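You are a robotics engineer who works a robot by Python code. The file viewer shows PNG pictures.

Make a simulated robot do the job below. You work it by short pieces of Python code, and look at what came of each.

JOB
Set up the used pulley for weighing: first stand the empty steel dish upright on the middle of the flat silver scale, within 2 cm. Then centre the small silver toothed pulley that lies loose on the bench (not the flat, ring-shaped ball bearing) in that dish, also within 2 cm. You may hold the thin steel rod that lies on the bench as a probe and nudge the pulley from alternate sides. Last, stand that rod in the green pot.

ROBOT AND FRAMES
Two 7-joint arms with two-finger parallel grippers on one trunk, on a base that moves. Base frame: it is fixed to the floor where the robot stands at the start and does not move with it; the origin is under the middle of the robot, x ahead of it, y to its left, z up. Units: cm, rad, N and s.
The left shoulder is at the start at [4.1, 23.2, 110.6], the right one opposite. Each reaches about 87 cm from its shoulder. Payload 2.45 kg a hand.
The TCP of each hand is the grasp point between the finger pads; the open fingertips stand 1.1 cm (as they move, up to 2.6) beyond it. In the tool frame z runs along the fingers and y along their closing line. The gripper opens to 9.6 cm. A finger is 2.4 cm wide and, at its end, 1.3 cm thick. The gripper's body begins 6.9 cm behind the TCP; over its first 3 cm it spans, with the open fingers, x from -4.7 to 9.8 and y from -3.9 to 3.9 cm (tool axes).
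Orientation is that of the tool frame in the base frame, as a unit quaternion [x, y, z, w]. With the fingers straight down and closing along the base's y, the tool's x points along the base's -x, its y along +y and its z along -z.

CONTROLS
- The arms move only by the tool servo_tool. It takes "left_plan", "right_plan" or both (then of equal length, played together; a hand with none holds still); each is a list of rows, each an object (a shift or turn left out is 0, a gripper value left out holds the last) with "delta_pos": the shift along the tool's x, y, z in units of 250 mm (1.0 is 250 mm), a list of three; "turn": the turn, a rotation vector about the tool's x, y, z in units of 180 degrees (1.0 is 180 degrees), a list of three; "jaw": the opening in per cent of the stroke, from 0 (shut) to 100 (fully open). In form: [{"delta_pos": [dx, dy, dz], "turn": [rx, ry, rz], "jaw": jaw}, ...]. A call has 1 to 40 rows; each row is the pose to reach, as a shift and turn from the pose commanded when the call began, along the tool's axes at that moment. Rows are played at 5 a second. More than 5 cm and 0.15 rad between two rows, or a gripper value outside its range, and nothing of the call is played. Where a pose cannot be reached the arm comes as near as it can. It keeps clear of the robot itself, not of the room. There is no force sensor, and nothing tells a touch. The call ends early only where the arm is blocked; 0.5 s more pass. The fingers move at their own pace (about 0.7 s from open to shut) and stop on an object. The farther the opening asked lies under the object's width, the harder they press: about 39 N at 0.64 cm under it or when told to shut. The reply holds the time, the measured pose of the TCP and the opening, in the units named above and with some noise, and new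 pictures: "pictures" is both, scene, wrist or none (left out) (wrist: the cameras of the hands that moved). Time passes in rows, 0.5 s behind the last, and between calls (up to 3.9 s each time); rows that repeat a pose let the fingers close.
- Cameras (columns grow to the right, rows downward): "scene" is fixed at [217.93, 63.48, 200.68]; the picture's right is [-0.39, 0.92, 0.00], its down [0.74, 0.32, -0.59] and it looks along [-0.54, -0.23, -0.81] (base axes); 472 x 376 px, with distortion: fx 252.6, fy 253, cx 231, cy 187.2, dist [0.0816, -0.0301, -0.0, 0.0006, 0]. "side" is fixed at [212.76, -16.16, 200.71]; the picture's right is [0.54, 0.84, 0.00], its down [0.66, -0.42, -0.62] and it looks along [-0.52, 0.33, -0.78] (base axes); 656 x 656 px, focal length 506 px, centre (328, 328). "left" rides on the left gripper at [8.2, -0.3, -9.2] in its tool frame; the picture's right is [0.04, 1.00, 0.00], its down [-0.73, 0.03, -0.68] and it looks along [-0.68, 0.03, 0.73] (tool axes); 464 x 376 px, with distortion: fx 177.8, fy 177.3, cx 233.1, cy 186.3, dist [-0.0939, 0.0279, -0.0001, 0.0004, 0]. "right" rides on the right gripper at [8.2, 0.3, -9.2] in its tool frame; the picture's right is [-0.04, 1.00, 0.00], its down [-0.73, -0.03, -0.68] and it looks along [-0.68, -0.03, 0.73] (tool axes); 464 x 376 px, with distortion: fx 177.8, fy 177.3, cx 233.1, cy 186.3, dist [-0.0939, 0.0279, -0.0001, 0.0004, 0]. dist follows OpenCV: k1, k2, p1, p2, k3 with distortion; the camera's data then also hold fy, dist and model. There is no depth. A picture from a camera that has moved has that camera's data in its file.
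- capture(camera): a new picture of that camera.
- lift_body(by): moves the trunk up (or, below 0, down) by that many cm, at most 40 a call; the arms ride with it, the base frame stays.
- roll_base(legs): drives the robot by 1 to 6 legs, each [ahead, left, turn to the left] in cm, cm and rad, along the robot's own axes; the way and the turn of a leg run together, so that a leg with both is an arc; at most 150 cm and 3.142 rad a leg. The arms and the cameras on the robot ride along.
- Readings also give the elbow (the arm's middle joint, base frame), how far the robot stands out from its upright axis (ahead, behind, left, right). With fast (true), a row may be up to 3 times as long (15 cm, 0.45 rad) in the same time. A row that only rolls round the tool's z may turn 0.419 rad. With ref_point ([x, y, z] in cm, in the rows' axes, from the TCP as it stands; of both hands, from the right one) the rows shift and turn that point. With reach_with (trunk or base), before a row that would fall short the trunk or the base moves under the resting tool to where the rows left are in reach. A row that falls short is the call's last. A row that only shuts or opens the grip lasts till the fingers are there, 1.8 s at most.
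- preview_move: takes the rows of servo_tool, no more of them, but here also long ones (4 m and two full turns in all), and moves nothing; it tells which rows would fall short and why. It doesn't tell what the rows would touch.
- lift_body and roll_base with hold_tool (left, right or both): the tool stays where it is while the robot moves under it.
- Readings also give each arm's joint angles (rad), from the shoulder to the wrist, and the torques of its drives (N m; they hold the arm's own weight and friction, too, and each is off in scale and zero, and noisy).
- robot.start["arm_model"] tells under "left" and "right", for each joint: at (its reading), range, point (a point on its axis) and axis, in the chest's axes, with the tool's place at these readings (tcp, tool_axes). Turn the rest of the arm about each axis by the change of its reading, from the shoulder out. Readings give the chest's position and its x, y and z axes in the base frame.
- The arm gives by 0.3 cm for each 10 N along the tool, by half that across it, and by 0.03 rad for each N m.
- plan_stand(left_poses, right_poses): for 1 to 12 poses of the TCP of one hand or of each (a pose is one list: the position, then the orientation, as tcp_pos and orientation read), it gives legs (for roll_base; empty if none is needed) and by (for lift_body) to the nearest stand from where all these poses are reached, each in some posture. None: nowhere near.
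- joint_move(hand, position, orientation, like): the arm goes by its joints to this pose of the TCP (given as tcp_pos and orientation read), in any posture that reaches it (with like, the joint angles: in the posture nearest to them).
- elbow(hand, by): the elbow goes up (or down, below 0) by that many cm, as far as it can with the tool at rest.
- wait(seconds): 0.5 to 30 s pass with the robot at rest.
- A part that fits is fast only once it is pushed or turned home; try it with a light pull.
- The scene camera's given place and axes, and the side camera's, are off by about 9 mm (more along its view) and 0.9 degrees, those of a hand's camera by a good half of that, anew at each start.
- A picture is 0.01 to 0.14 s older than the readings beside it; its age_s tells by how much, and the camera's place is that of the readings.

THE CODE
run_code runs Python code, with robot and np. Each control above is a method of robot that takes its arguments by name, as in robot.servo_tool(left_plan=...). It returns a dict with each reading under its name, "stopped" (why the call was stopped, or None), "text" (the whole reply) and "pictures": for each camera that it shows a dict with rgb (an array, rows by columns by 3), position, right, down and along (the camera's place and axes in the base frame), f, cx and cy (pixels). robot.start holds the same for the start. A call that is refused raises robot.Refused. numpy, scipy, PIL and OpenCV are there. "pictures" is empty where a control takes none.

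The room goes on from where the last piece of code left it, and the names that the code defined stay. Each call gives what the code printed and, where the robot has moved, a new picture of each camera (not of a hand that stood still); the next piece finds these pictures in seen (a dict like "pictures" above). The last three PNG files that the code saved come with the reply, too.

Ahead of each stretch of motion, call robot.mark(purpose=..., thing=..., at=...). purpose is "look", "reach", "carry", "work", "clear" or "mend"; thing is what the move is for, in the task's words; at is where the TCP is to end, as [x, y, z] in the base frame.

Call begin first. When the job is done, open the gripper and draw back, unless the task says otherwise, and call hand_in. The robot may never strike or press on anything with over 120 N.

Request:
begin()

```text
The code runs in /workdir/runs/start0.
clock: 0.0
left_tcp_pos: [35.12, 37.84, 120.81]
left_orientation: [0.001, 1.0, -0.001, 0.0]
left_grip_width: 9.61
left_joint angles: [0.127, 2.253, 0.435, 1.796, 2.354, -1.773, 0.456]
left_joint torques: [8.66, 9.96, 6.68, -5.0, 0.21, 0.07, -0.23]
left_elbow: [6.14, 49.18, 133.05]
right_tcp_pos: [48.27, -0.99, 118.79]
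right_orientation: [0.001, 1.0, 0.0, 0.0]
right_grip_width: 9.63
right_joint angles: [2.3, 0.209, -1.639, 1.267, -0.995, 1.805, -2.033]
right_joint torques: [17.56, 2.24, 6.72, -3.22, 0.1, 0.01, -0.22]
right_elbow: [31.63, -27.52, 130.82]
trunk travel left (down, up): [-27.5, 29.2]
robot x, y, heading: [-0.13, -0.18, 0.003]
stands out: [53.2, 27.5, 57.5, 34.1]
chest position: [2.59, 0.13, 110.71]
chest axes: [[0.9948, -0.0002, -0.1022], [0.0, 1.0, -0.0022], [0.1022, 0.0022, 0.9948]]
at 0 s; pictures: scene, right, left, side
```

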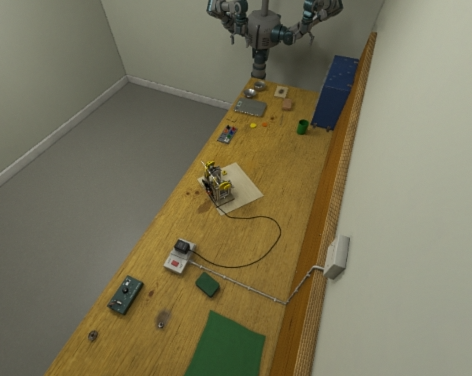

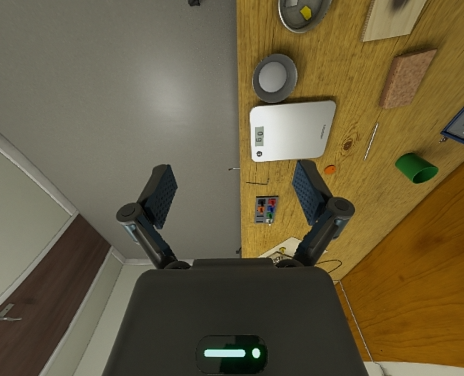

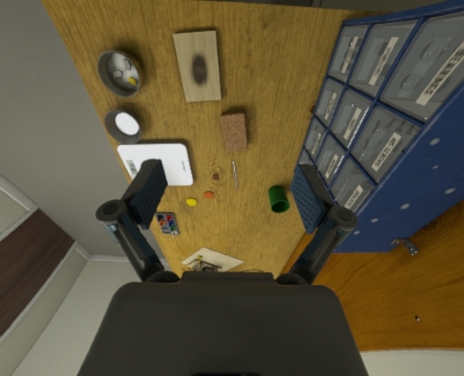

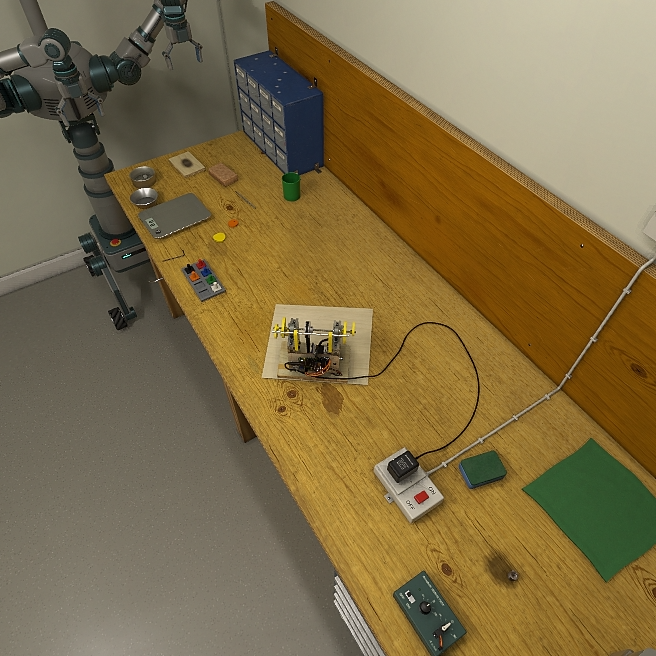

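```python
import numpy as np, cv2, os
from PIL import Image
print(os.getcwd())
print(robot.start.keys())
print(robot.start['arm_model'])
P=robot.start['pictures']
for k,v in P.items():
    print(k,{a:(b if a!='rgb' else b.shape) for a,b in v.items()})
def crop(img,x0,y0,x1,y1,s,name):
    c=img[y0:y1,x0:x1]
    c=cv2.resize(c,None,fx=s,fy=s,interpolation=cv2.INTER_CUBIC)
    Image.fromarray(c).save(name)
crop(P['side']['rgb'],90,120,330,320,4,'a.png')
crop(P['side']['rgb'],380,480,656,656,4,'b.png')
crop(P['scene']['rgb'],40,240,240,376,5,'c.png')
```

```text
/workdir/runs/start0
dict_keys(['stopped', 'text', 'clock', 'left_tcp_pos', 'left_orientation', 'left_grip_width', 'left_joint angles', 'left_joint torques', 'left_elbow', 'right_tcp_pos', 'right_orientation', 'right_grip_width', 'right_joint angles', 'right_joint torques', 'right_elbow', 'trunk travel left (down, up)', 'robot x, y, heading', 'stands out', 'chest position', 'chest axes', 'pictures', 'arm_model'])
{'left': {'at': [0.12706, 2.25252, 0.43476, 1.79507, 2.3541, -1.77378, 0.45623], 'range': [[-1.15192, 2.96706], [-0.40143, 2.56563], [-2.56563, 2.56563], [0.03491, 2.51327], [-2.86234, 2.86234], [-2.00713, 2.00713], [-3.00197, 3.00197]], 'point': [[1.58, 15.9, 0.13], [1.58, 23.0, 0.14], [0.73, 30.98, 6.6], [1.36, 48.79, 22.99], [10.35, 46.53, 28.1], [28.74, 37.22, 34.38], [29.32, 37.24, 28.91]], 'axis': [[0.0002, -1.0, -0.0022], [0.9915, -0.0001, 0.1303], [0.0823, -0.7751, -0.6265], [0.5092, 0.5731, -0.6421], [-0.8535, 0.4319, -0.2914], [-0.4375, -0.8978, -0.0493], [-0.1051, -0.0034, 0.9945]], 'slides': [False, False, False, False, False, False, False], 'tcp': [30.91, 37.29, 13.83], 'tool_axes': [[-0.9945, -0.0003, -0.1051], [-0.0006, 1.0, 0.0033], [0.1051, 0.0034, -0.9945]]}, 'right': {'at': [2.30034, 0.20996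, -1.63921, 1.26798, -0.99501, 1.80537, -2.03366], 'range': [[-1.15192, 2.96706], [-0.40143, 2.56563], [-2.56563, 2.56563], [0.03491, 2.51327], [-2.86234, 2.86234], [-2.00713, 2.00713], [-3.00197, 3.00197]], 'point': [[1.59, -16.38, 0.06], [1.59, -23.48, 0.04], [9.07, -25.64, 6.78], [27.14, -27.71, 22.77], [33.21, -20.4, 27.44], [41.99, -1.69, 33.5], [42.57, -1.66, 28.03]], 'axis': [[0.0002, -1.0, -0.0022], [0.6692, 0.0018, -0.7431], [0.7268, -0.2097, 0.6541], [-0.6571, 0.0651, 0.751], [0.4077, 0.8686, 0.2814], [-0.8896, 0.4474, -0.092], [0.1055, 0.0052, -0.9944]], 'slides': [False, False, False, False, False, False, False], 'tcp': [44.17, -1.58, 12.95], 'tool_axes': [[-0.9944, 0.001, -0.1055], [0.0004, 1.0, 0.0052], [0.1055, 0.0052, -0.9944]]}}
scene {'position': array([217.93,  63.48, 200.68]), 'right': array([-0.3948,  0.9188,  0.    ]), 'down': array([ 0.7402,  0.3181, -0.5925]), 'along': array([-0.5443, -0.2339, -0.8056]), 'f': 252.6, 'cx': 231.0, 'cy': 187.2, 'fy': 253.0, 'dist': array([ 0.0816, -0.0301, -0.    ,  0.0006,  0.    ]), 'model': 'radial', 'age_s': 0.022, 'rgb': (376, 472, 3)}
right {'position': array([ 40.07,  -0.7 , 127.89]), 'right': array([ 4.190e-02,  9.992e-01, -1.000e-04]), 'down': array([ 0.7346, -0.0307,  0.6778]), 'along': array([ 0.6773, -0.0284, -0.7352]), 'f': 177.8, 'cx': 233.1, 'cy': 186.3, 'fy': 177.3, 'dist': array([-0.0939,  0.0279, -0.0001,  0.0004,  0.    ]), 'model': 'radial', 'age_s': 0.04, 'rgb': (376, 464, 3)}
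left {'position': array([ 26.87,  37.5 , 130.07]), 'right': array([-4.210e-02,  9.991e-01, -2.000e-04]), 'down': array([0.7337, 0.0312, 0.6787]), 'along': array([ 0.6781,  0.0284, -0.7345]), 'f': 177.8, 'cx': 233.1, 'cy': 186.3, 'fy': 177.3, 'dist': array([-0.0939,  0.0279, -0.0001,  0.0004,  0.    ]), 'model': 'radial', 'age_s': 0.026, 'rgb': (376, 464, 3)}
side {'position': array([212.76, -16.16, 200.71]), 'right': array([0.5365, 0.8439, 0.    ]), 'down': array([ 0.6615, -0.4206, -0.621 ]), 'along': array([-0.524 ,  0.3332, -0.7838]), 'f': 506.3, 'cx': 328.0, 'cy': 328.0, 'age_s': 0.021, 'rgb': (656, 656, 3)}
at 0 s; pictures: a.png, b.png, c.png
```

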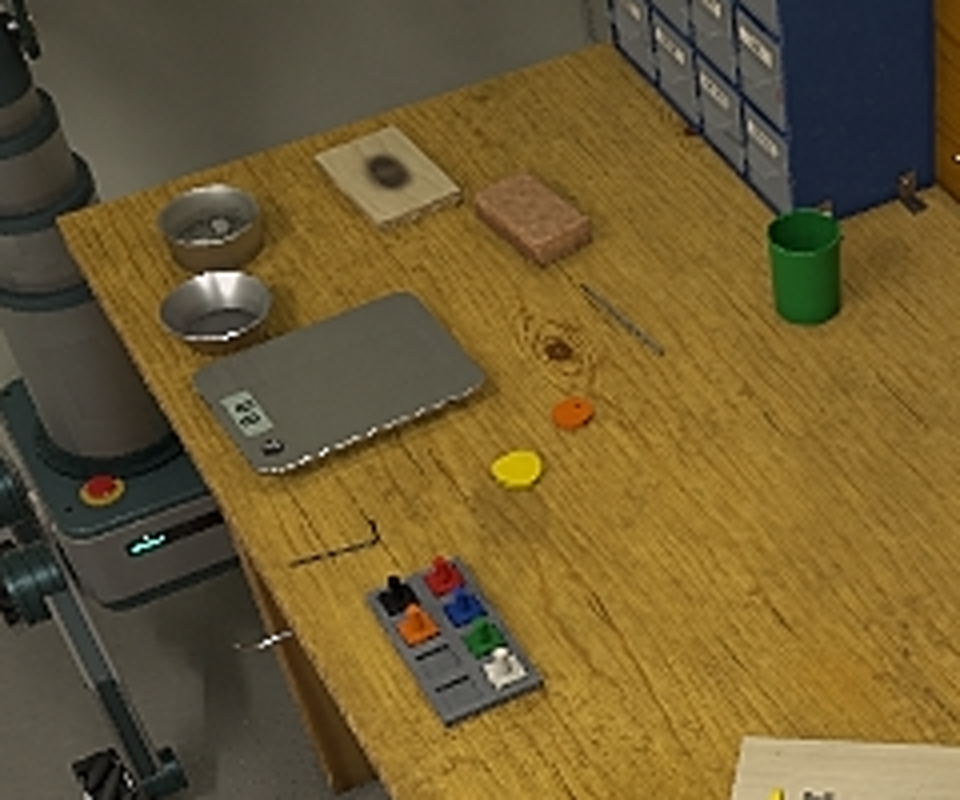

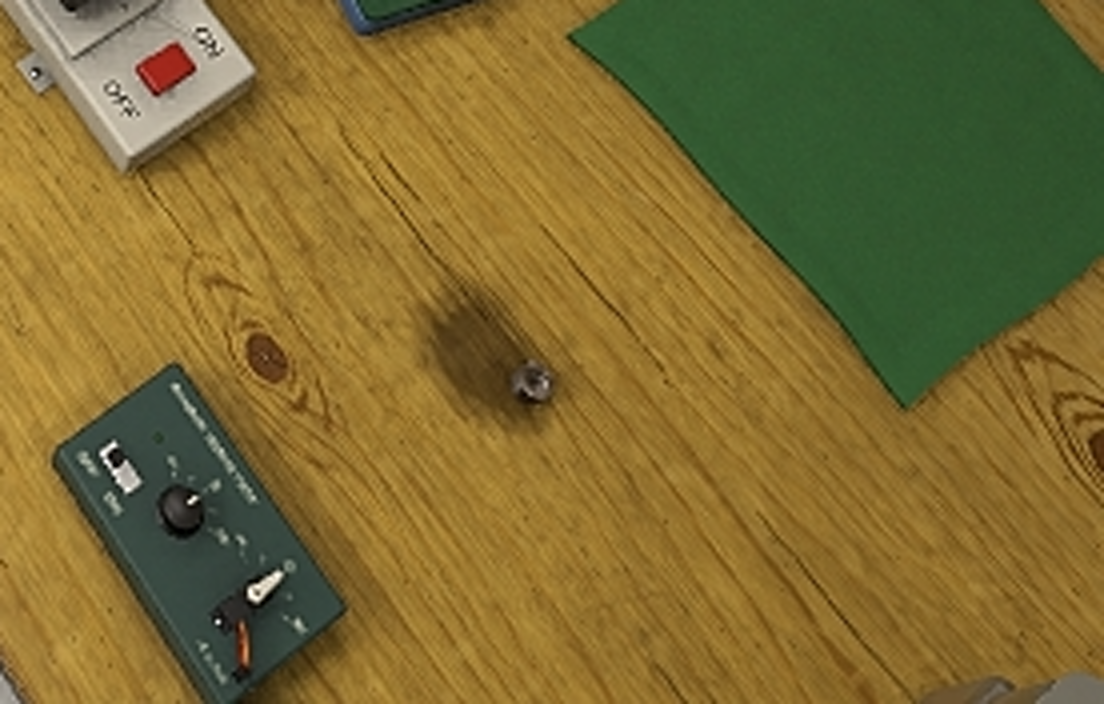

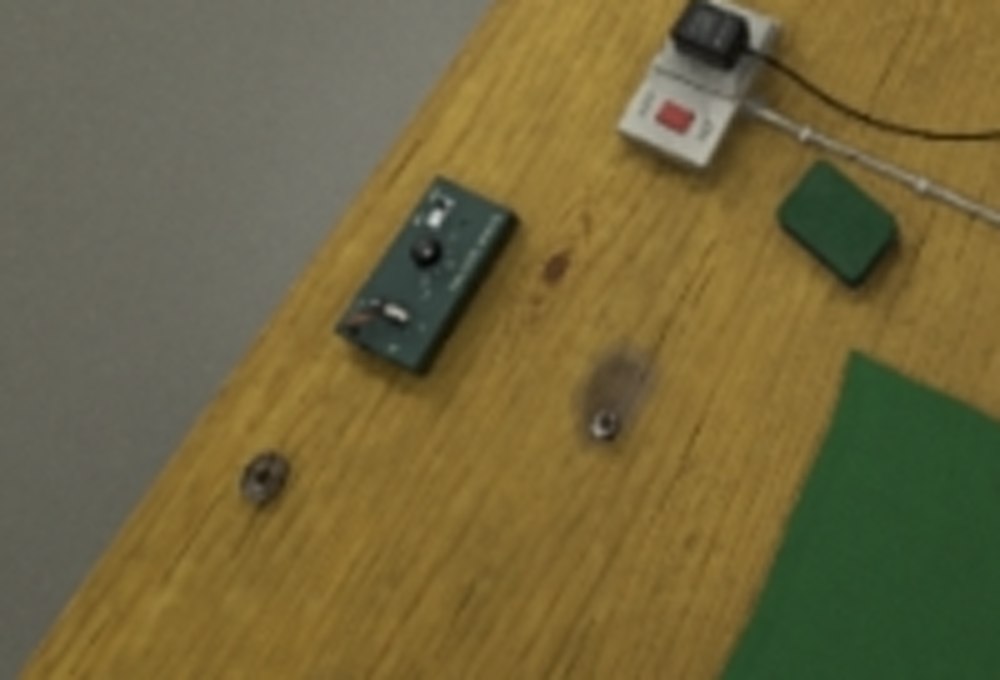

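```python
def ray(cam,u,v):
    K=np.array([[cam['f'],0,cam['cx']],[0,cam.get('fy',cam['f']),cam['cy']],[0,0,1.]])
    d=np.array(cam.get('dist',np.zeros(5)),float)
    p=cv2.undistortPointsIter(np.array([[[u,v]]],float),K,d,None,None,(3,100,1e-9))[0,0]
    r=np.array(cam['right'])*p[0]+np.array(cam['down'])*p[1]+np.array(cam['along'])
    return np.array(cam['position'],float),r/np.linalg.norm(r)
def onz(cam,u,v,z):
    o,r=ray(cam,u,v); return o+r*(z-o[2])/r[2]
def proj(cam,X):
    X=np.atleast_2d(np.array(X,float))-cam['position']
    c=np.stack([X@cam['right'],X@cam['down'],X@cam['along']],1)
    K=np.array([[cam['f'],0,cam['cx']],[0,cam.get('fy',cam['f']),cam['cy']],[0,0,1.]])
    d=np.array(cam.get('dist',np.zeros(5)),float)
    return cv2.projectPoints(c,np.zeros(3),np.zeros(3),K,d)[0][:,0]
def tri(*obs):
    A=np.zeros((3,3));b=np.zeros(3);rs=[]
    for cam,u,v in obs:
        o,r=ray(cam,u,v);M=np.eye(3)-np.outer(r,r);A+=M;b+=M@o;rs.append((o,M))
    X=np.linalg.solve(A,b)
    return X,[round(float(np.linalg.norm(M@(X-o))),2) for o,M in rs]
def cropg(img,x0,y0,x1,y1,s,name,step=10):
    c=img[y0:y1,x0:x1]
    c=cv2.resize(c,None,fx=s,fy=s,interpolation=cv2.INTER_CUBIC).copy()
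    for x in range((x0//step+1)*step,x1,step):
        X=int((x-x0+0.5)*s); cv2.line(c,(X,0),(X,8),(255,255,255),1)
        if x%(2*step)==0: cv2.putText(c,str(x),(X-12,20),cv2.FONT_HERSHEY_SIMPLEX,0.4,(255,255,255),1)
    for y in range((y0//step+1)*step,y1,step):
        Y=int((y-y0+0.5)*s); cv2.line(c,(0,Y),(8,Y),(255,255,255),1)
        if y%(2*step)==0: cv2.putText(c,str(y),(10,Y+4),cv2.FONT_HERSHEY_SIMPLEX,0.4,(255,255,255),1)
    Image.fromarray(c).save(name)
cropg(P['right']['rgb'],220,0,464,240,5,'a.png')
cropg(P['left']['rgb'],80,10,330,250,5,'b.png')
cropg(P['scene']['rgb'],200,50,380,160,6,'c.png')
```

```text
at 0 s; pictures: a.png, b.png, c.png
```

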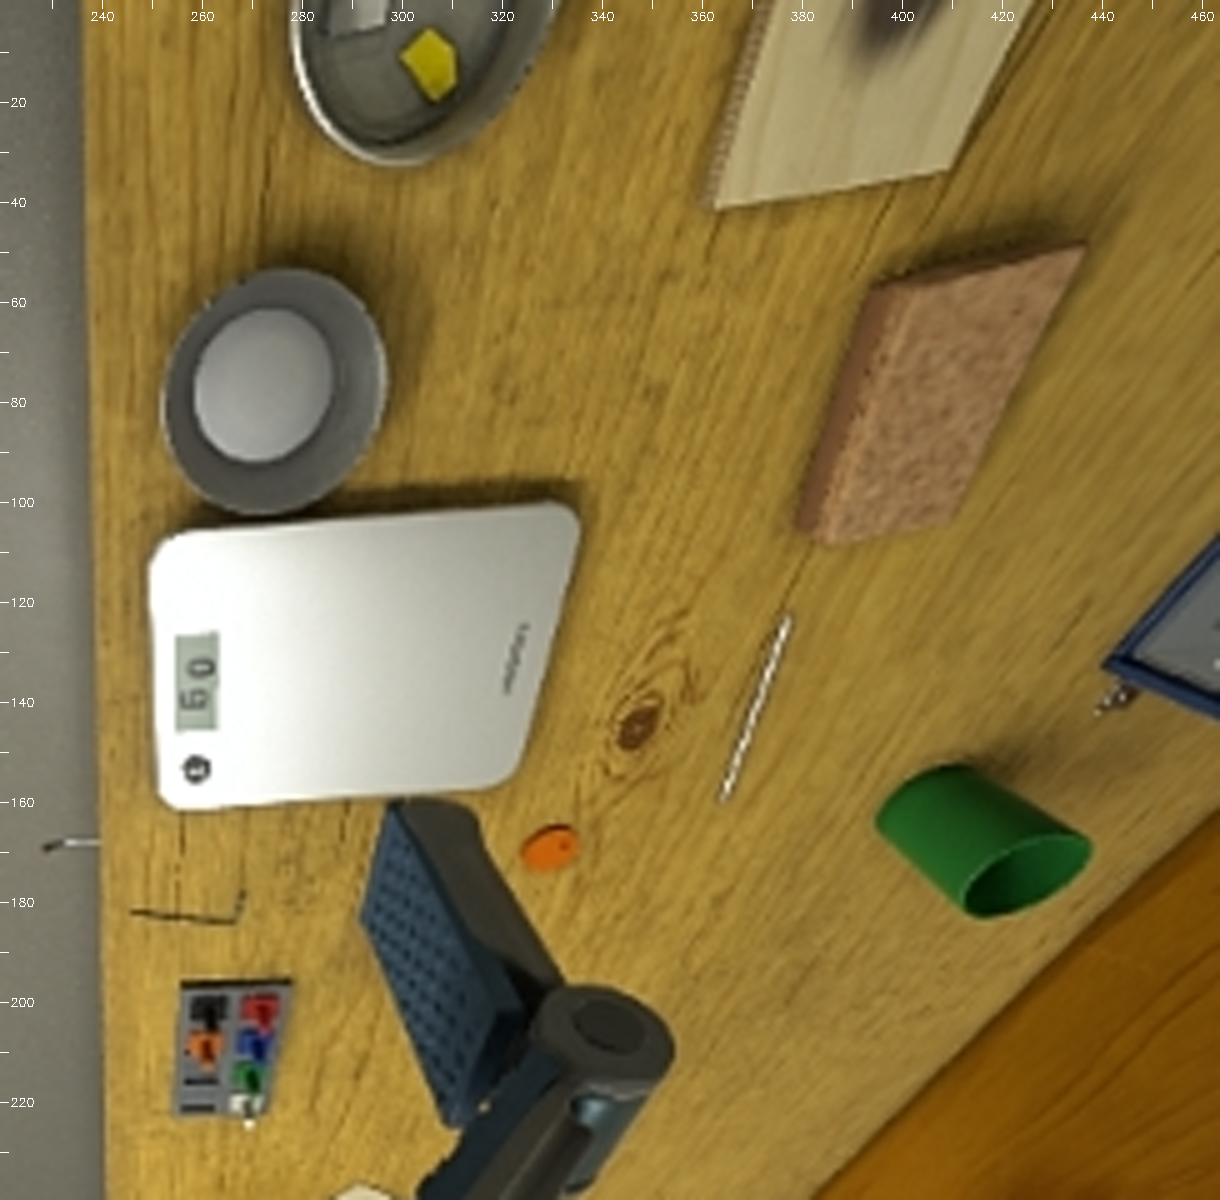

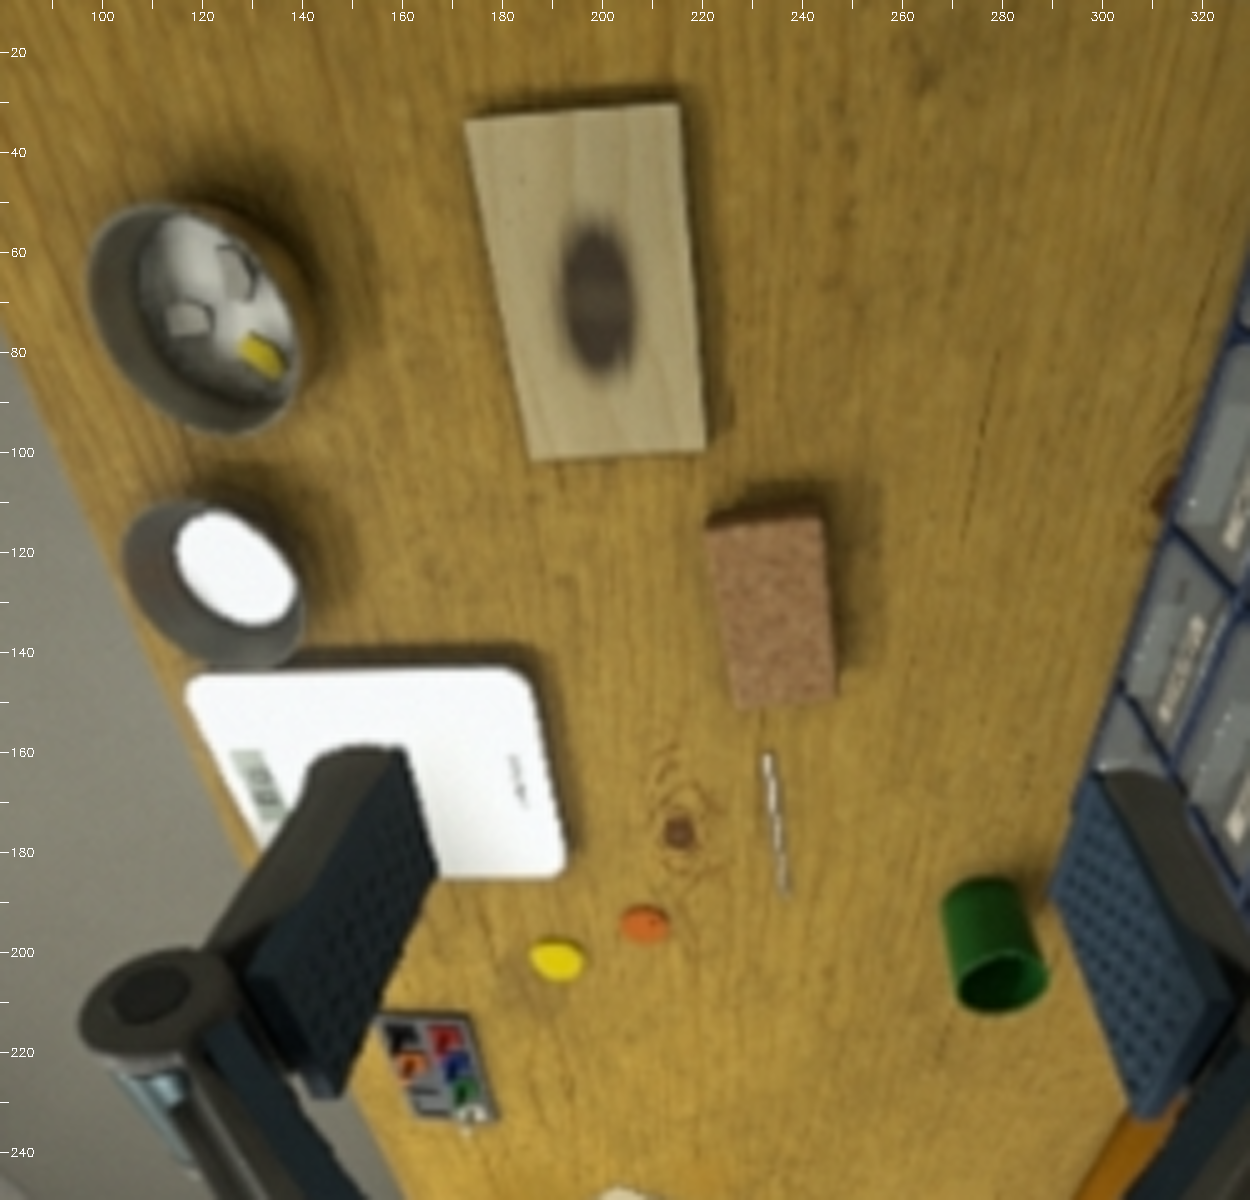

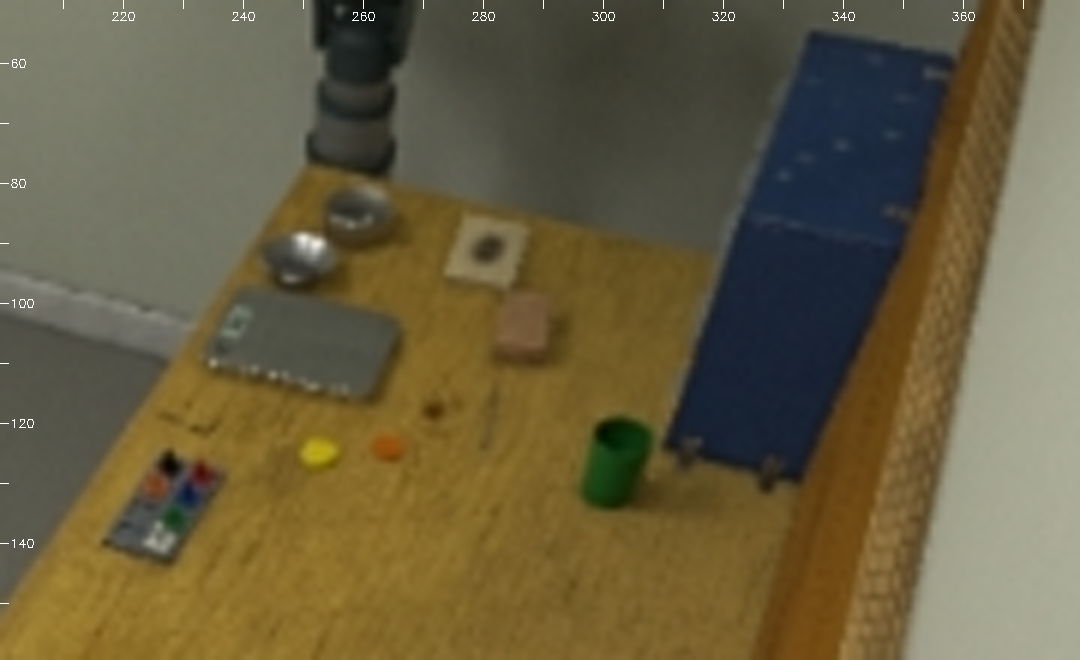

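```python
def R_(X,Y): return (P['right'],220+X/5-.5,Y/5-.5)
def L_(X,Y): return (P['left'],80+X/5-.5,10+Y/5-.5)
def C_(X,Y): return (P['scene'],200+X/6-.5,50+Y/6-.5)
def S_(X,Y): return (P['side'],90+X/4-.5,120+Y/4-.5)
F={'knot':[R_(636,729),L_(680,832),C_(433,410),S_(558,350)],
'orange':[R_(551,848),L_(645,925),C_(388,448),S_(573,412)],
'yellow':[L_(557,960),C_(319,453),S_(517,468)],
'rod0':[R_(789,615),L_(767,753),C_(497,385),S_(583,286)],
'rod1':[R_(723,800),L_(787,897),C_(484,450),S_(662,353)],
'potrim':[R_(1028,876),L_(1001,981),C_(623,436),S_(804,231)],
'dishrim':[R_(274,392),L_(213,585),C_(298,256),S_(216,305)],
'woodA':[R_(714,209),L_(531,461),C_(445,277),S_(384,222)],
'woodB':[R_(949,169),L_(706,449),C_(513,288),S_(461,190)],
'tare':[R_(197,769),S_(272,446)],
'lcd':[R_(197,681),C_(237,320),S_(246,412)],
'hexend':[R_(131,912),S_(291,565),C_(160,412)],
}
for k,o in F.items():
    X,e=tri(*o); print(k,X.round(2),e)
    if len(o)==4: print('    hands',tri(*o[:2])[0].round(2),tri(*o[:2])[1],'fixed',tri(*o[2:])[0].round(2),tri(*o[2:])[1])
pul=[(P['side'],380+532/4-.5,480+383/4-.5),(P['scene'],40+603/5-.5,240+424/5-.5)]
print('pulley',tri(*pul))
```

```text
knot [67.24 32.57 81.82] [0.23, 0.57, 1.63, 1.58]
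    hands [67.61 32.91 80.86] [0.1, 0.1] fixed [71.68 32.22 85.47] [1.04, 1.04]
orange [76.19 29.84 82.12] [0.28, 0.32, 1.62, 1.56]
    hands [76.28 30.01 81.63] [0.04, 0.04] fixed [80.25 29.59 85.62] [1.06, 1.06]
yellow [80.57 22.6  82.39] [0.49, 1.48, 1.43]
rod0 [60.08 38.48 82.1 ] [0.2, 0.52, 1.72, 1.61]
    hands [60.22 38.84 81.31] [0.08, 0.08] fixed [65.14 37.92 85.99] [1.01, 1.01]
rod1 [72.65 40.43 82.11] [0.39, 0.44, 1.43, 1.36]
    hands [73.06 40.85 81.24] [0.13, 0.13] fixed [76.74 39.88 85.58] [0.78, 0.78]
potrim [73.28 55.45 89.59] [0.23, 0.45, 1.6, 1.59]
    hands [73.56 55.95 88.94] [0.04, 0.04] fixed [77.68 54.45 93.1 ] [0.99, 0.99]
dishrim [48.24  7.73 84.8 ] [0.12, 0.54, 1.81, 1.59]
    hands [48.04  7.82 84.51] [0.26, 0.26] fixed [53.64  8.1  88.51] [1.11, 1.11]
woodA [42.05 25.94 82.88] [0.18, 0.57, 1.89, 1.97]
    hands [41.87 25.91 82.38] [0.26, 0.26] fixed [48.18 25.93 87.  ] [1.29, 1.29]
woodB [41.16 34.69 82.9 ] [0.2, 0.59, 1.78, 1.72]
    hands [41.07 34.96 82.15] [0.26, 0.26] fixed [46.47 34.32 86.49] [1.24, 1.24]
tare [67.58  5.98 84.55] [0.49, 0.49]
lcd [62.88  5.08 84.05] [0.56, 1.69, 1.41]
hexend [80.9   1.95 82.07] [0.37, 1.24, 1.27]
pulley (array([212.72656309,  30.45475774,  84.22278114]), [0.55, 0.55])
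at 0 s; pictures: none, as the robot has not moved
```

```python
def avgcap(name,n=6):
    acc=[];cams=[]
    for i in range(n):
        r=robot.capture(camera=name); c=r['pictures'][name]; acc.append(c['rgb'].astype(float)); cams.append(c)
    c=dict(cams[-1]); c['rgb']=np.clip(np.mean(acc,0)+.5,0,255).astype(np.uint8)
    for k in ['position','right','down','along']:
        c[k]=np.mean([np.array(x[k]) for x in cams],0)
    return c,r
A0={}
for n in ['scene','side','left','right']:
    A0[n],r=avgcap(n,5)
print(r['text'])
cropg(A0['side']['rgb'],0,0,260,360,3,'a.png',20)
cropg(A0['side']['rgb'],130,250,480,656,3,'b.png',20)
cropg(A0['scene']['rgb'],0,0,472,376,2,'c.png',20)
```

```text
taken
at 0 s; pictures: a.png, b.png, c.png
```

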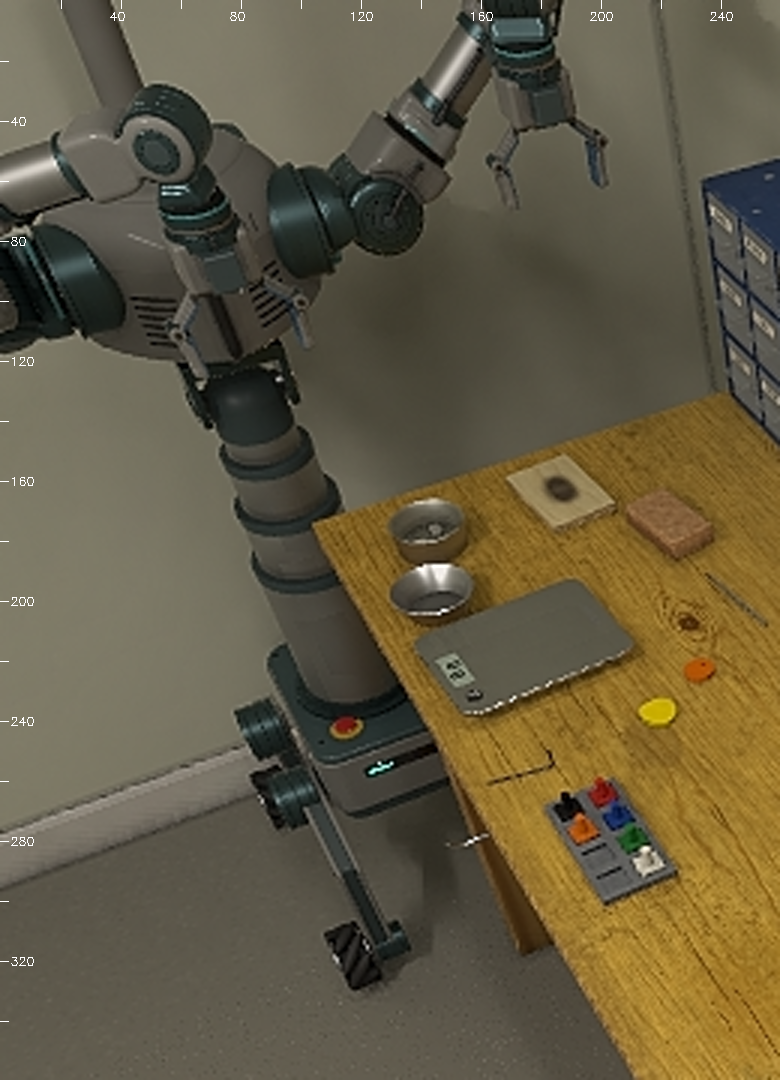

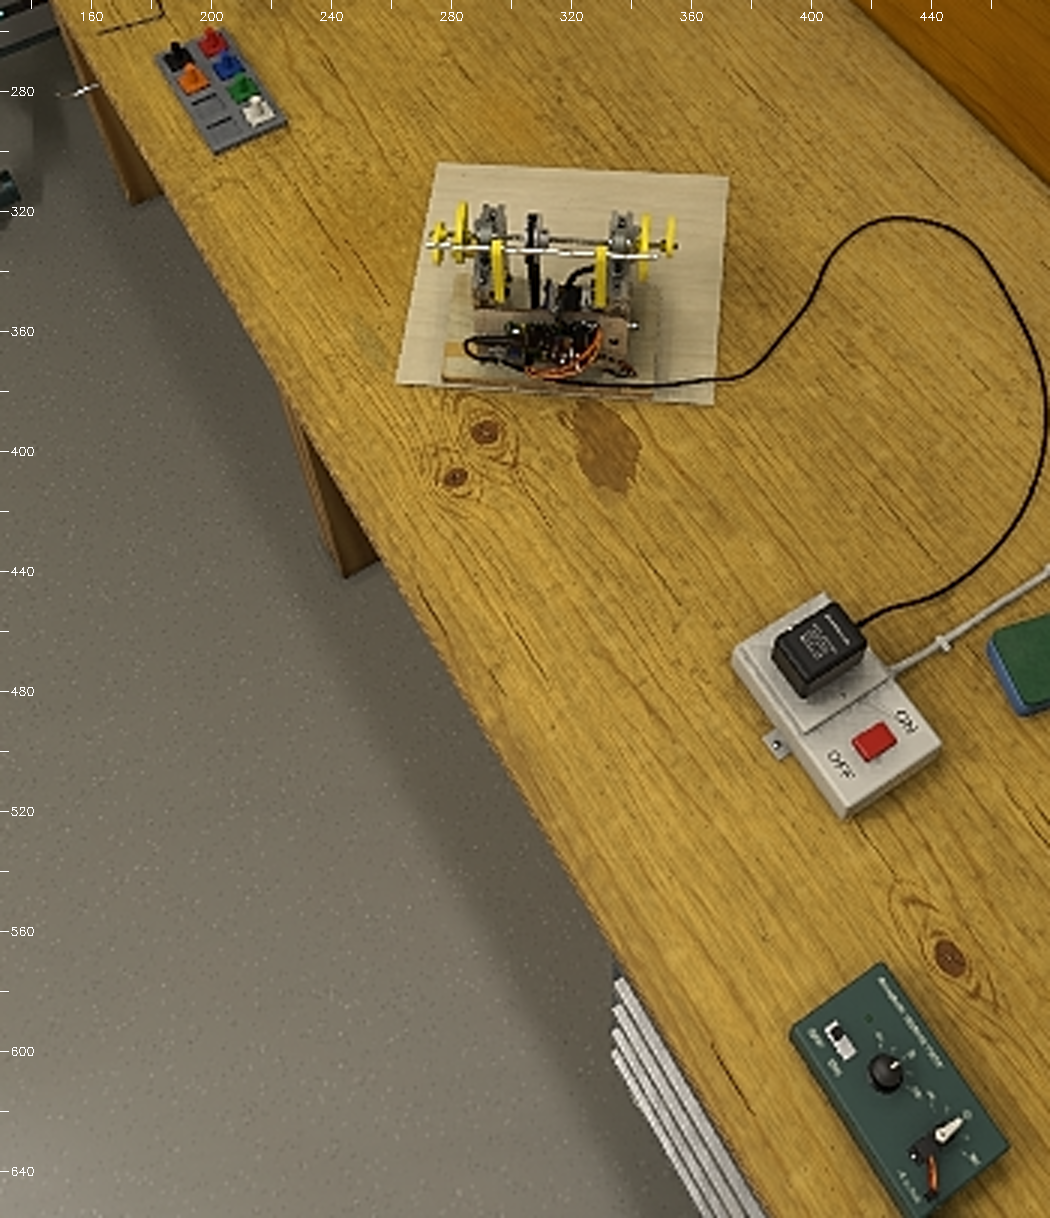

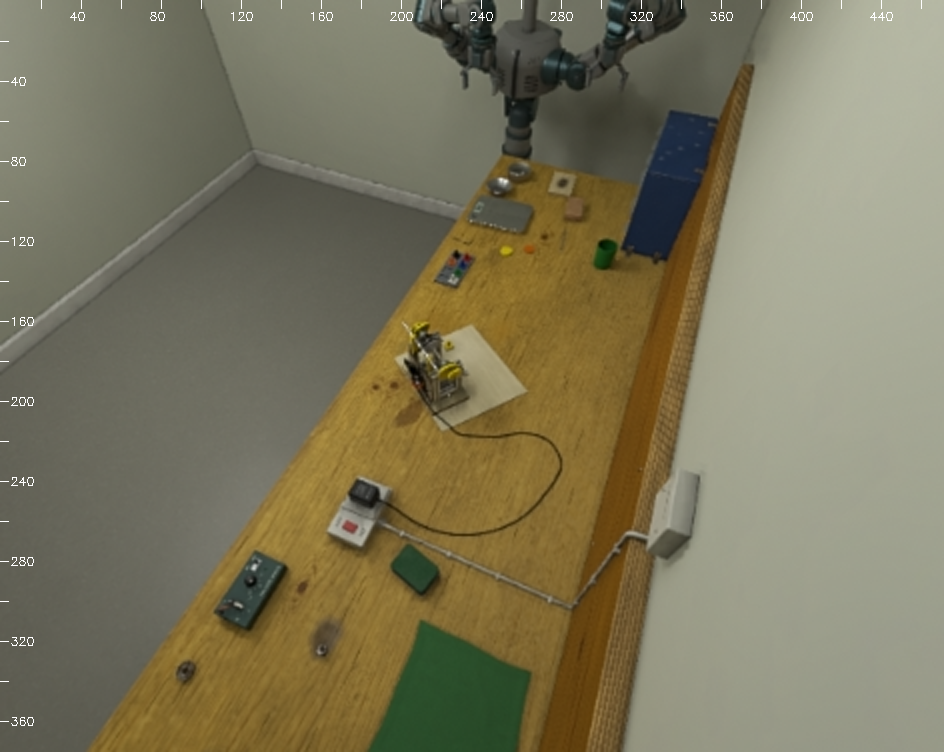

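```python
from scipy.spatial.transform import Rotation as Rot, Slerp
from scipy.optimize import least_squares
def ortho(cam,x0,x1,y0,y1,z,s):
    xs=np.arange(x0,x1,1/s); ys=np.arange(y0,y1,1/s)
    X,Y=np.meshgrid(xs,ys,indexing='ij')   # rows = x, cols = y
    pts=np.stack([X.ravel(),Y.ravel(),np.full(X.size,z)],1)
    c=(pts-cam['position'])@np.stack([cam['right'],cam['down'],cam['along']],1)
    a=c[:,0]/c[:,2]; b=c[:,1]/c[:,2]; r2=a*a+b*b
    k1,k2,p1,p2,k3=cam.get('dist',np.zeros(5))
    g=1+k1*r2+k2*r2**2+k3*r2**3
    u=(a*g+2*p1*a*b+p2*(r2+2*a*a))*cam['f']+cam['cx']; v=(b*g+p1*(r2+2*b*b)+2*p2*a*b)*cam.get('fy',cam['f'])+cam['cy']
    bad=(c[:,2]<=0)|(r2>5); u[bad]=-100; v[bad]=-100
    return cv2.remap(cam['rgb'],u.reshape(X.shape).astype(np.float32),v.reshape(X.shape).astype(np.float32),cv2.INTER_CUBIC)
def adj(cam,p):
    c=dict(cam); M=np.stack([cam['right'],cam['down'],cam['along']],1)
    M2=M@Rot.from_rotvec(p[3:]).as_matrix()
    c['position']=np.array(cam['position'])+M@p[:3]
    c['right'],c['down'],c['along']=M2.T
    return c
def R_(X,Y): return ('right',220+X/5-.5,Y/5-.5)
def L_(X,Y): return ('left',80+X/5-.5,10+Y/5-.5)
def C_(X,Y): return ('scene',200+X/6-.5,50+Y/6-.5)
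def S_(X,Y): return ('side',90+X/4-.5,120+Y/4-.5)
def S3(X,Y): return ('side',130+X/3-.5,250+Y/3-.5)
def C2(X,Y): return ('scene',X/2-.5,Y/2-.5)
def Sb(X,Y): return ('side',380+X/4-.5,480+Y/4-.5)
def Cc(X,Y): return ('scene',40+X/5-.5,240+Y/5-.5)
F={'knot':([R_(636,729),L_(680,832),C_(433,410),S_(558,350)],0),
'orange':([R_(551,848),L_(645,925),C_(388,448),S_(573,412)],None),
'yellow':([L_(557,960),C_(319,453),S_(517,468)],None),
'rod0':([R_(789,615),L_(767,753),C_(497,385),S_(583,286)],.25),
'rod1':([R_(723,800),L_(787,897),C_(484,450),S_(662,353)],.25),
'potrim':([R_(1028,876),L_(1001,981),C_(623,436),S_(804,231)],None),
'dishrim':([R_(274,392),L_(213,585),C_(298,256),S_(216,305)],None),
'woodA':([R_(714,209),L_(531,461),C_(445,277),S_(384,222)],None),
'woodB':([R_(949,169),L_(706,449),C_(513,288),S_(461,190)],None),
'woodC':([L_(466,122),C_(464,215),S_(315,156)],None),
'woodD':([L_(679,103),C_(528,224),S_(392,126)],None),
'corner':([C_(307,164),S_(58,217)],0),
'tare':([R_(197,769),S_(272,446)],None),
'lcd':([R_(197,681),C_(237,320),S_(246,412)],None),
'hexend':([R_(131,912),S_(291,565),C_(160,412)],.1),
'pulley':([Sb(532,383),Cc(603,424)],None),
'knot2':([Sb(266,357),Cc(556,267)],0),
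'cloth1':([Sb(568,37),Cc(852,349)],.1),
'redsw':([Sb(166,68),Cc(675,117)],None),
'knob':([Sb(181,509),Cc(426,251)],None),
'boxc':([Sb(175,364),Cc(439,177)],None),
'knot3':([S3(486,432),C2(394,385)],0),
'knot4':([S3(455,478),C2(376,387)],0),
'sheet1':([S3(437,163),C2(472,325)],.2),
'sheet2':([S3(729,177),C2(527,391)],.2),
'sheet3':([S3(714,404),C2(443,430)],.2),
}
names=['scene','side','left','right']
def resid(x,ret=False):
    cams={n:adj(A0[n],x[6*i:6*i+6]) for i,n in enumerate(names)}
    h=x[24]; res=[]
    for j,(k,(o,dz)) in enumerate(F.items()):
        X=x[25+3*j:28+3*j]
        for n,u,v in o: res+=list((proj(cams[n],X)[0]-[u,v])/0.6)
        if dz is not None: res.append((X[2]-h-dz)/0.1)
    for i,n in enumerate(names):
        s=1 if i<2 else .55
        res+=list(x[6*i:6*i+3]/(np.array([.5,.5,.8])*s)); res+=list(x[6*i+3:6*i+6]/(np.radians(.6)*s))
    return cams if ret else np.array(res)
x0=np.r_[np.zeros(24),81.5,np.concatenate([tri(*[(A0[n],u,v) for n,u,v in o])[0] for o,dz in F.values()])]
sol=least_squares(resid,x0,loss='soft_l1')
x=sol.x; cov=np.linalg.inv(sol.jac.T@sol.jac); sd=np.sqrt(np.diag(cov))
for i,n in enumerate(names): print(n,x[6*i:6*i+3].round(2),np.degrees(x[6*i+3:6*i+6]).round(2))
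print('h',x[24],sd[24],'cost',sol.cost)
for j,k in enumerate(F): print(k,x[25+3*j:28+3*j].round(2),sd[25+3*j:28+3*j].round(2))
CAL={n:x[6*i:6*i+6].copy() for i,n in enumerate(names)}
B0=resid(x,True); H=x[24]
for nm,(c,u,v),z in [('roomcorner',C2(255,163),0),('wallR',C2(0,372),0),('wallB',C2(455,222),0),('wheelF',('side',355/3,985/3),0),('wheelhub',('side',355/3,955/3),6),('leg1',S3(131,204),0),('leg2',S3(343,577),0),('bearing',Cc(265,478),H+.5),('edge1',S3(272,380),H),('edge2',S3(760,1200),H),('hook',S3(60,95),H-3),('handle',S3(617,980),H-10),('handle',S3(614,1050),H-35)]:
    print(nm,onz(B0[c],u,v,z).round(1))
o=[ortho(B0[n],20,100,-10,70,H,7) for n in names]
Image.fromarray(np.vstack([np.hstack(o[:2]),np.hstack(o[2:])])).save('a.png')
```

```text
scene [ 0.01  0.23 -0.08] [0.21 0.54 0.13]
side [-0.09 -0.07  0.17] [-0.34 -0.06 -0.27]
left [-0.01  0.02  0.32] [-0.02  0.08 -0.02]
right [-0.01 -0.01 -0.52] [0.03 0.11 0.01]
h 81.62373580142874 0.4298653560921881 cost 10.719230648262062
knot [67.04 32.92 81.62] [0.42 0.31 0.44]
orange [75.93 30.19 81.98] [0.42 0.31 0.45]
yellow [80.18 22.91 82.13] [0.46 0.33 0.47]
rod0 [59.83 38.88 81.87] [0.41 0.31 0.44]
rod1 [72.48 40.8  81.87] [0.43 0.32 0.44]
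potrim [73.01 55.83 89.49] [0.43 0.34 0.44]
dishrim [47.96  8.04 84.53] [0.39 0.28 0.48]
woodA [41.71 26.16 82.71] [0.4  0.3  0.51]
woodB [40.86 35.02 82.72] [0.4  0.3  0.49]
woodC [27.78 24.91 82.72] [0.42 0.3  0.58]
woodD [26.91 33.75 82.7 ] [0.42 0.31 0.6 ]
corner [22.53  0.25 81.63] [0.76 0.38 0.44]
tare [67.97  5.74 83.59] [0.43 0.3  0.46]
lcd [62.37  5.44 83.51] [0.42 0.3  0.47]
hexend [80.61  2.12 81.72] [0.46 0.32 0.43]
pulley [212.49  30.77  82.98] [0.56 0.56 0.64]
knot2 [203.82  19.98  81.63] [0.52 0.53 0.44]
cloth1 [199.81  46.84  81.72] [0.52 0.57 0.44]
redsw [189.27  24.    85.46] [0.48 0.5  0.66]
knob [207.3   10.5   85.64] [0.53 0.53 0.67]
boxc [202.76  12.04  94.88] [0.5  0.5  0.68]
knot3 [147.7   13.27  81.63] [0.41 0.4  0.44]
knot4 [150.31   8.66  81.62] [0.41 0.41 0.44]
sheet1 [117.29  24.86  81.82] [0.41 0.37 0.44]
sheet2 [134.83  49.21  81.83] [0.42 0.44 0.44]
sheet3 [156.25  32.37  81.83] [0.42 0.44 0.44]
roomcorner [ -31.1 -196.     0. ]
wallR [ 164.7 -195.1    0. ]
wallB [-28.3 -44.3   0. ]
wheelF [ 24.1 -21.5  -0. ]
wheelhub [ 23.6 -19.3   6. ]
leg1 [32.1  4.5  0. ]
leg2 [113.1   4.4   0. ]
bearing [225.5   8.   82.1]
edge1 [132.4  -0.7  81.6]
edge2 [208.6  -0.4  81.6]
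hook [84.1 -4.4 78.6]
handle [190.5   0.   71.6]
handle [191.   -0.2  46.6]
at 0 s; pictures: a.png
```

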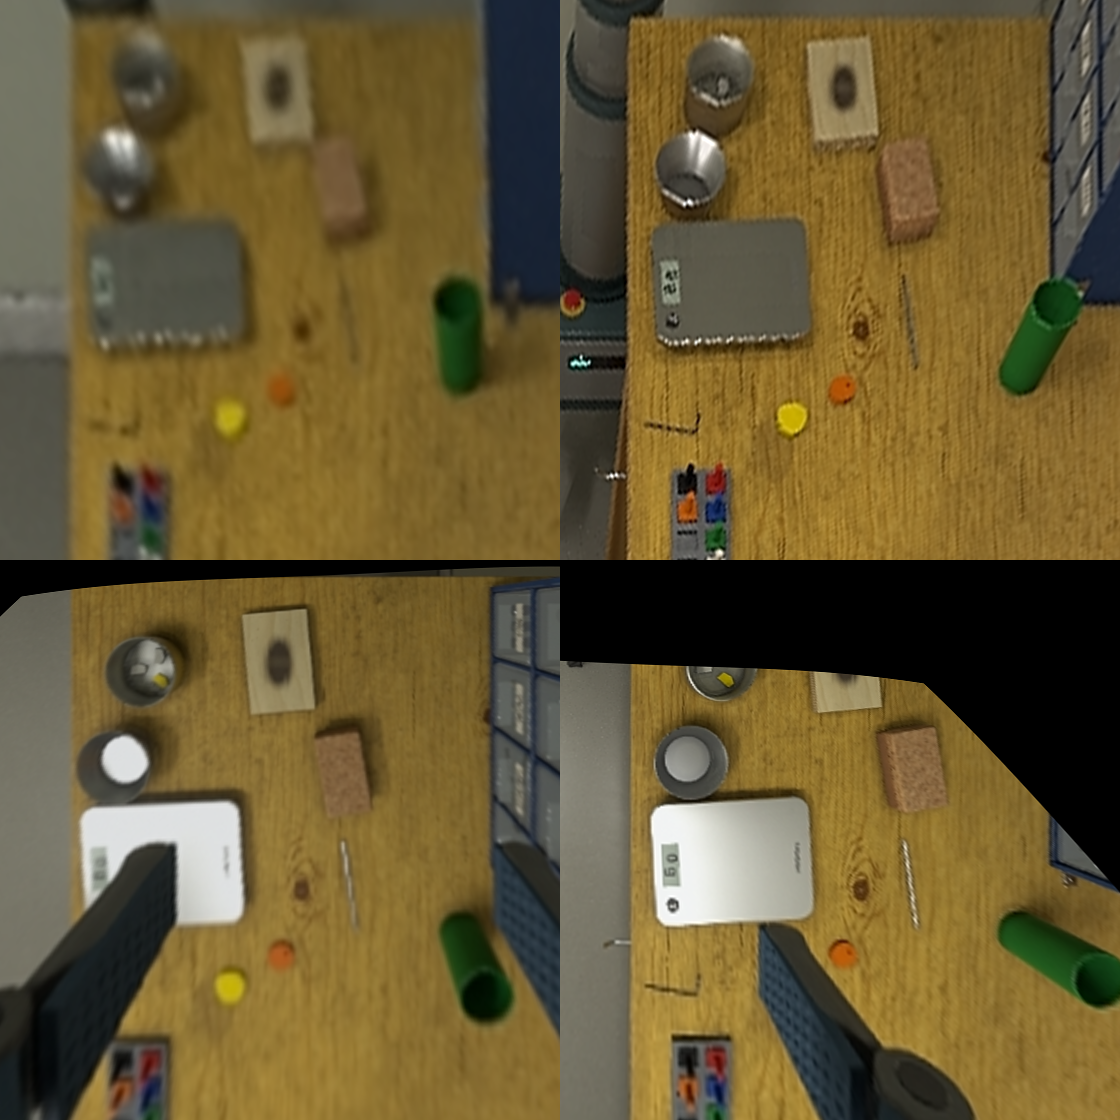

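```python
F.pop('boxc')
cropg(B0['side']['rgb'],60,190,200,345,7,'a.png',10)
cropg(B0['side']['rgb'],200,360,290,460,8,'b.png',10)
im=(np.clip((B0['left']['rgb']/255.)**0.5,0,1)*255).astype(np.uint8)
im2=(np.clip((B0['right']['rgb']/255.)**0.6,0,1)*255).astype(np.uint8)
cropg(np.vstack([im[:60],im2[:60]]),100,0,464,120,3,'c.png',10)
```

```text
at 0 s; pictures: a.png, b.png, c.png
```

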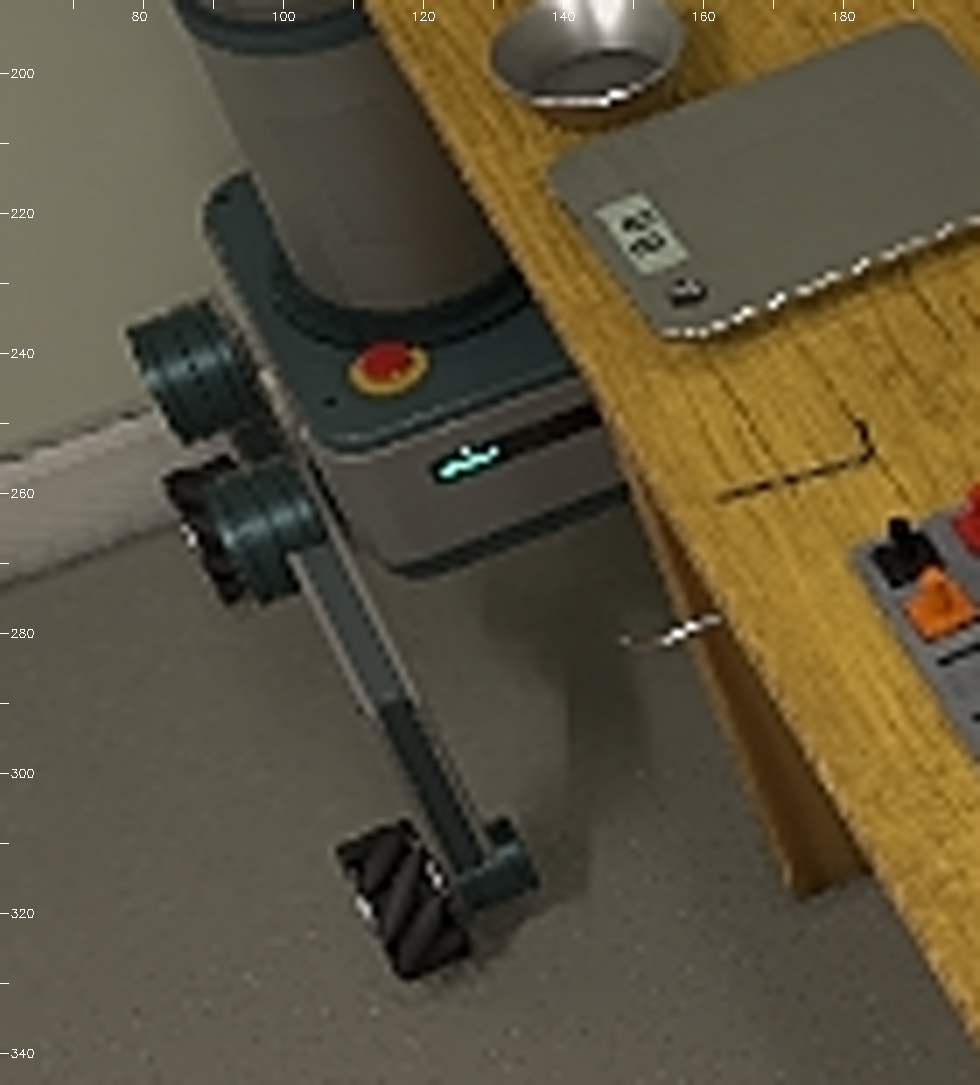

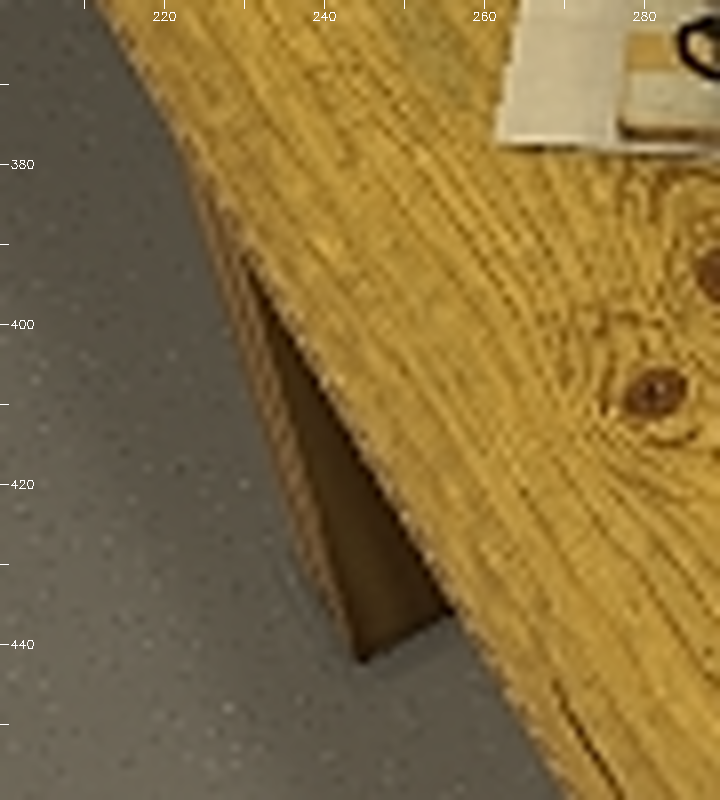

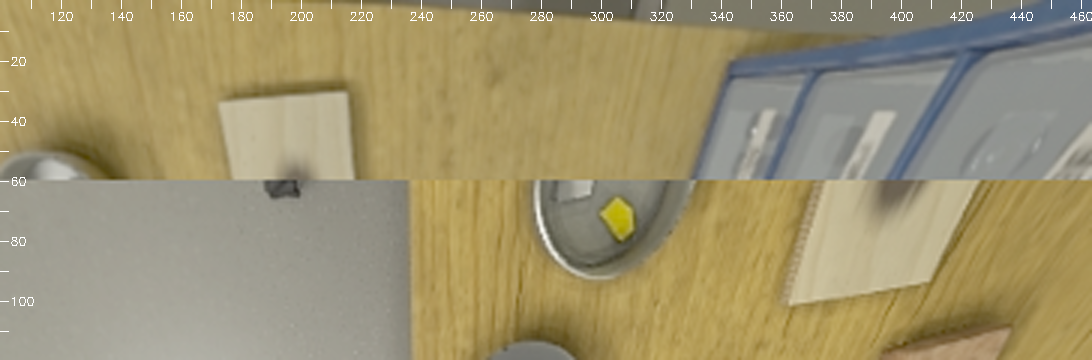

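```python
for u,v in [(60,273),(83,265),(5,293)]: print('skirting',onz(B0['side'],u,v,0).round(1))
print('panel',onz(B0['side'],60+786/7-.5,190+880/7-.5,0).round(1),onz(B0['side'],60+802/7-.5,190+899/7-.5,0).round(1))
def overlay(cam,curves,box,s,name,ret=False):
    x0,y0,x1,y1=box
    c=cv2.resize(cam['rgb'][y0:y1,x0:x1],None,fx=s,fy=s,interpolation=cv2.INTER_CUBIC).copy()
    for pts in curves:
        for u,v in proj(cam,pts):
            if abs(u)<5000 and abs(v)<5000: cv2.circle(c,(int((u-x0+.5)*s),int((v-y0+.5)*s)),1,(255,0,0),-1)
    if name: Image.fromarray(c).save(name)
    return c
def circ(x,y,z,r,n=48):
    t=np.linspace(0,2*np.pi,n,endpoint=False); return np.stack([x+r*np.cos(t),y+r*np.sin(t),np.full(n,z)],1)
cropg(B0['right']['rgb'],245,45,305,110,14,'a.png',5)
cropg(B0['left']['rgb'],95,100,150,150,16,'b.png',5)
cropg(B0['side']['rgb'],122,180,168,215,20,'c.png',5)
```

```text
skirting [-30.7 -36.3   0. ]
skirting [-30.2 -23.9   0. ]
skirting [-31.2 -64.8   0. ]
panel [30.3  4.4  0. ] [32.6  4.8  0. ]
at 0 s; pictures: a.png, b.png, c.png
```

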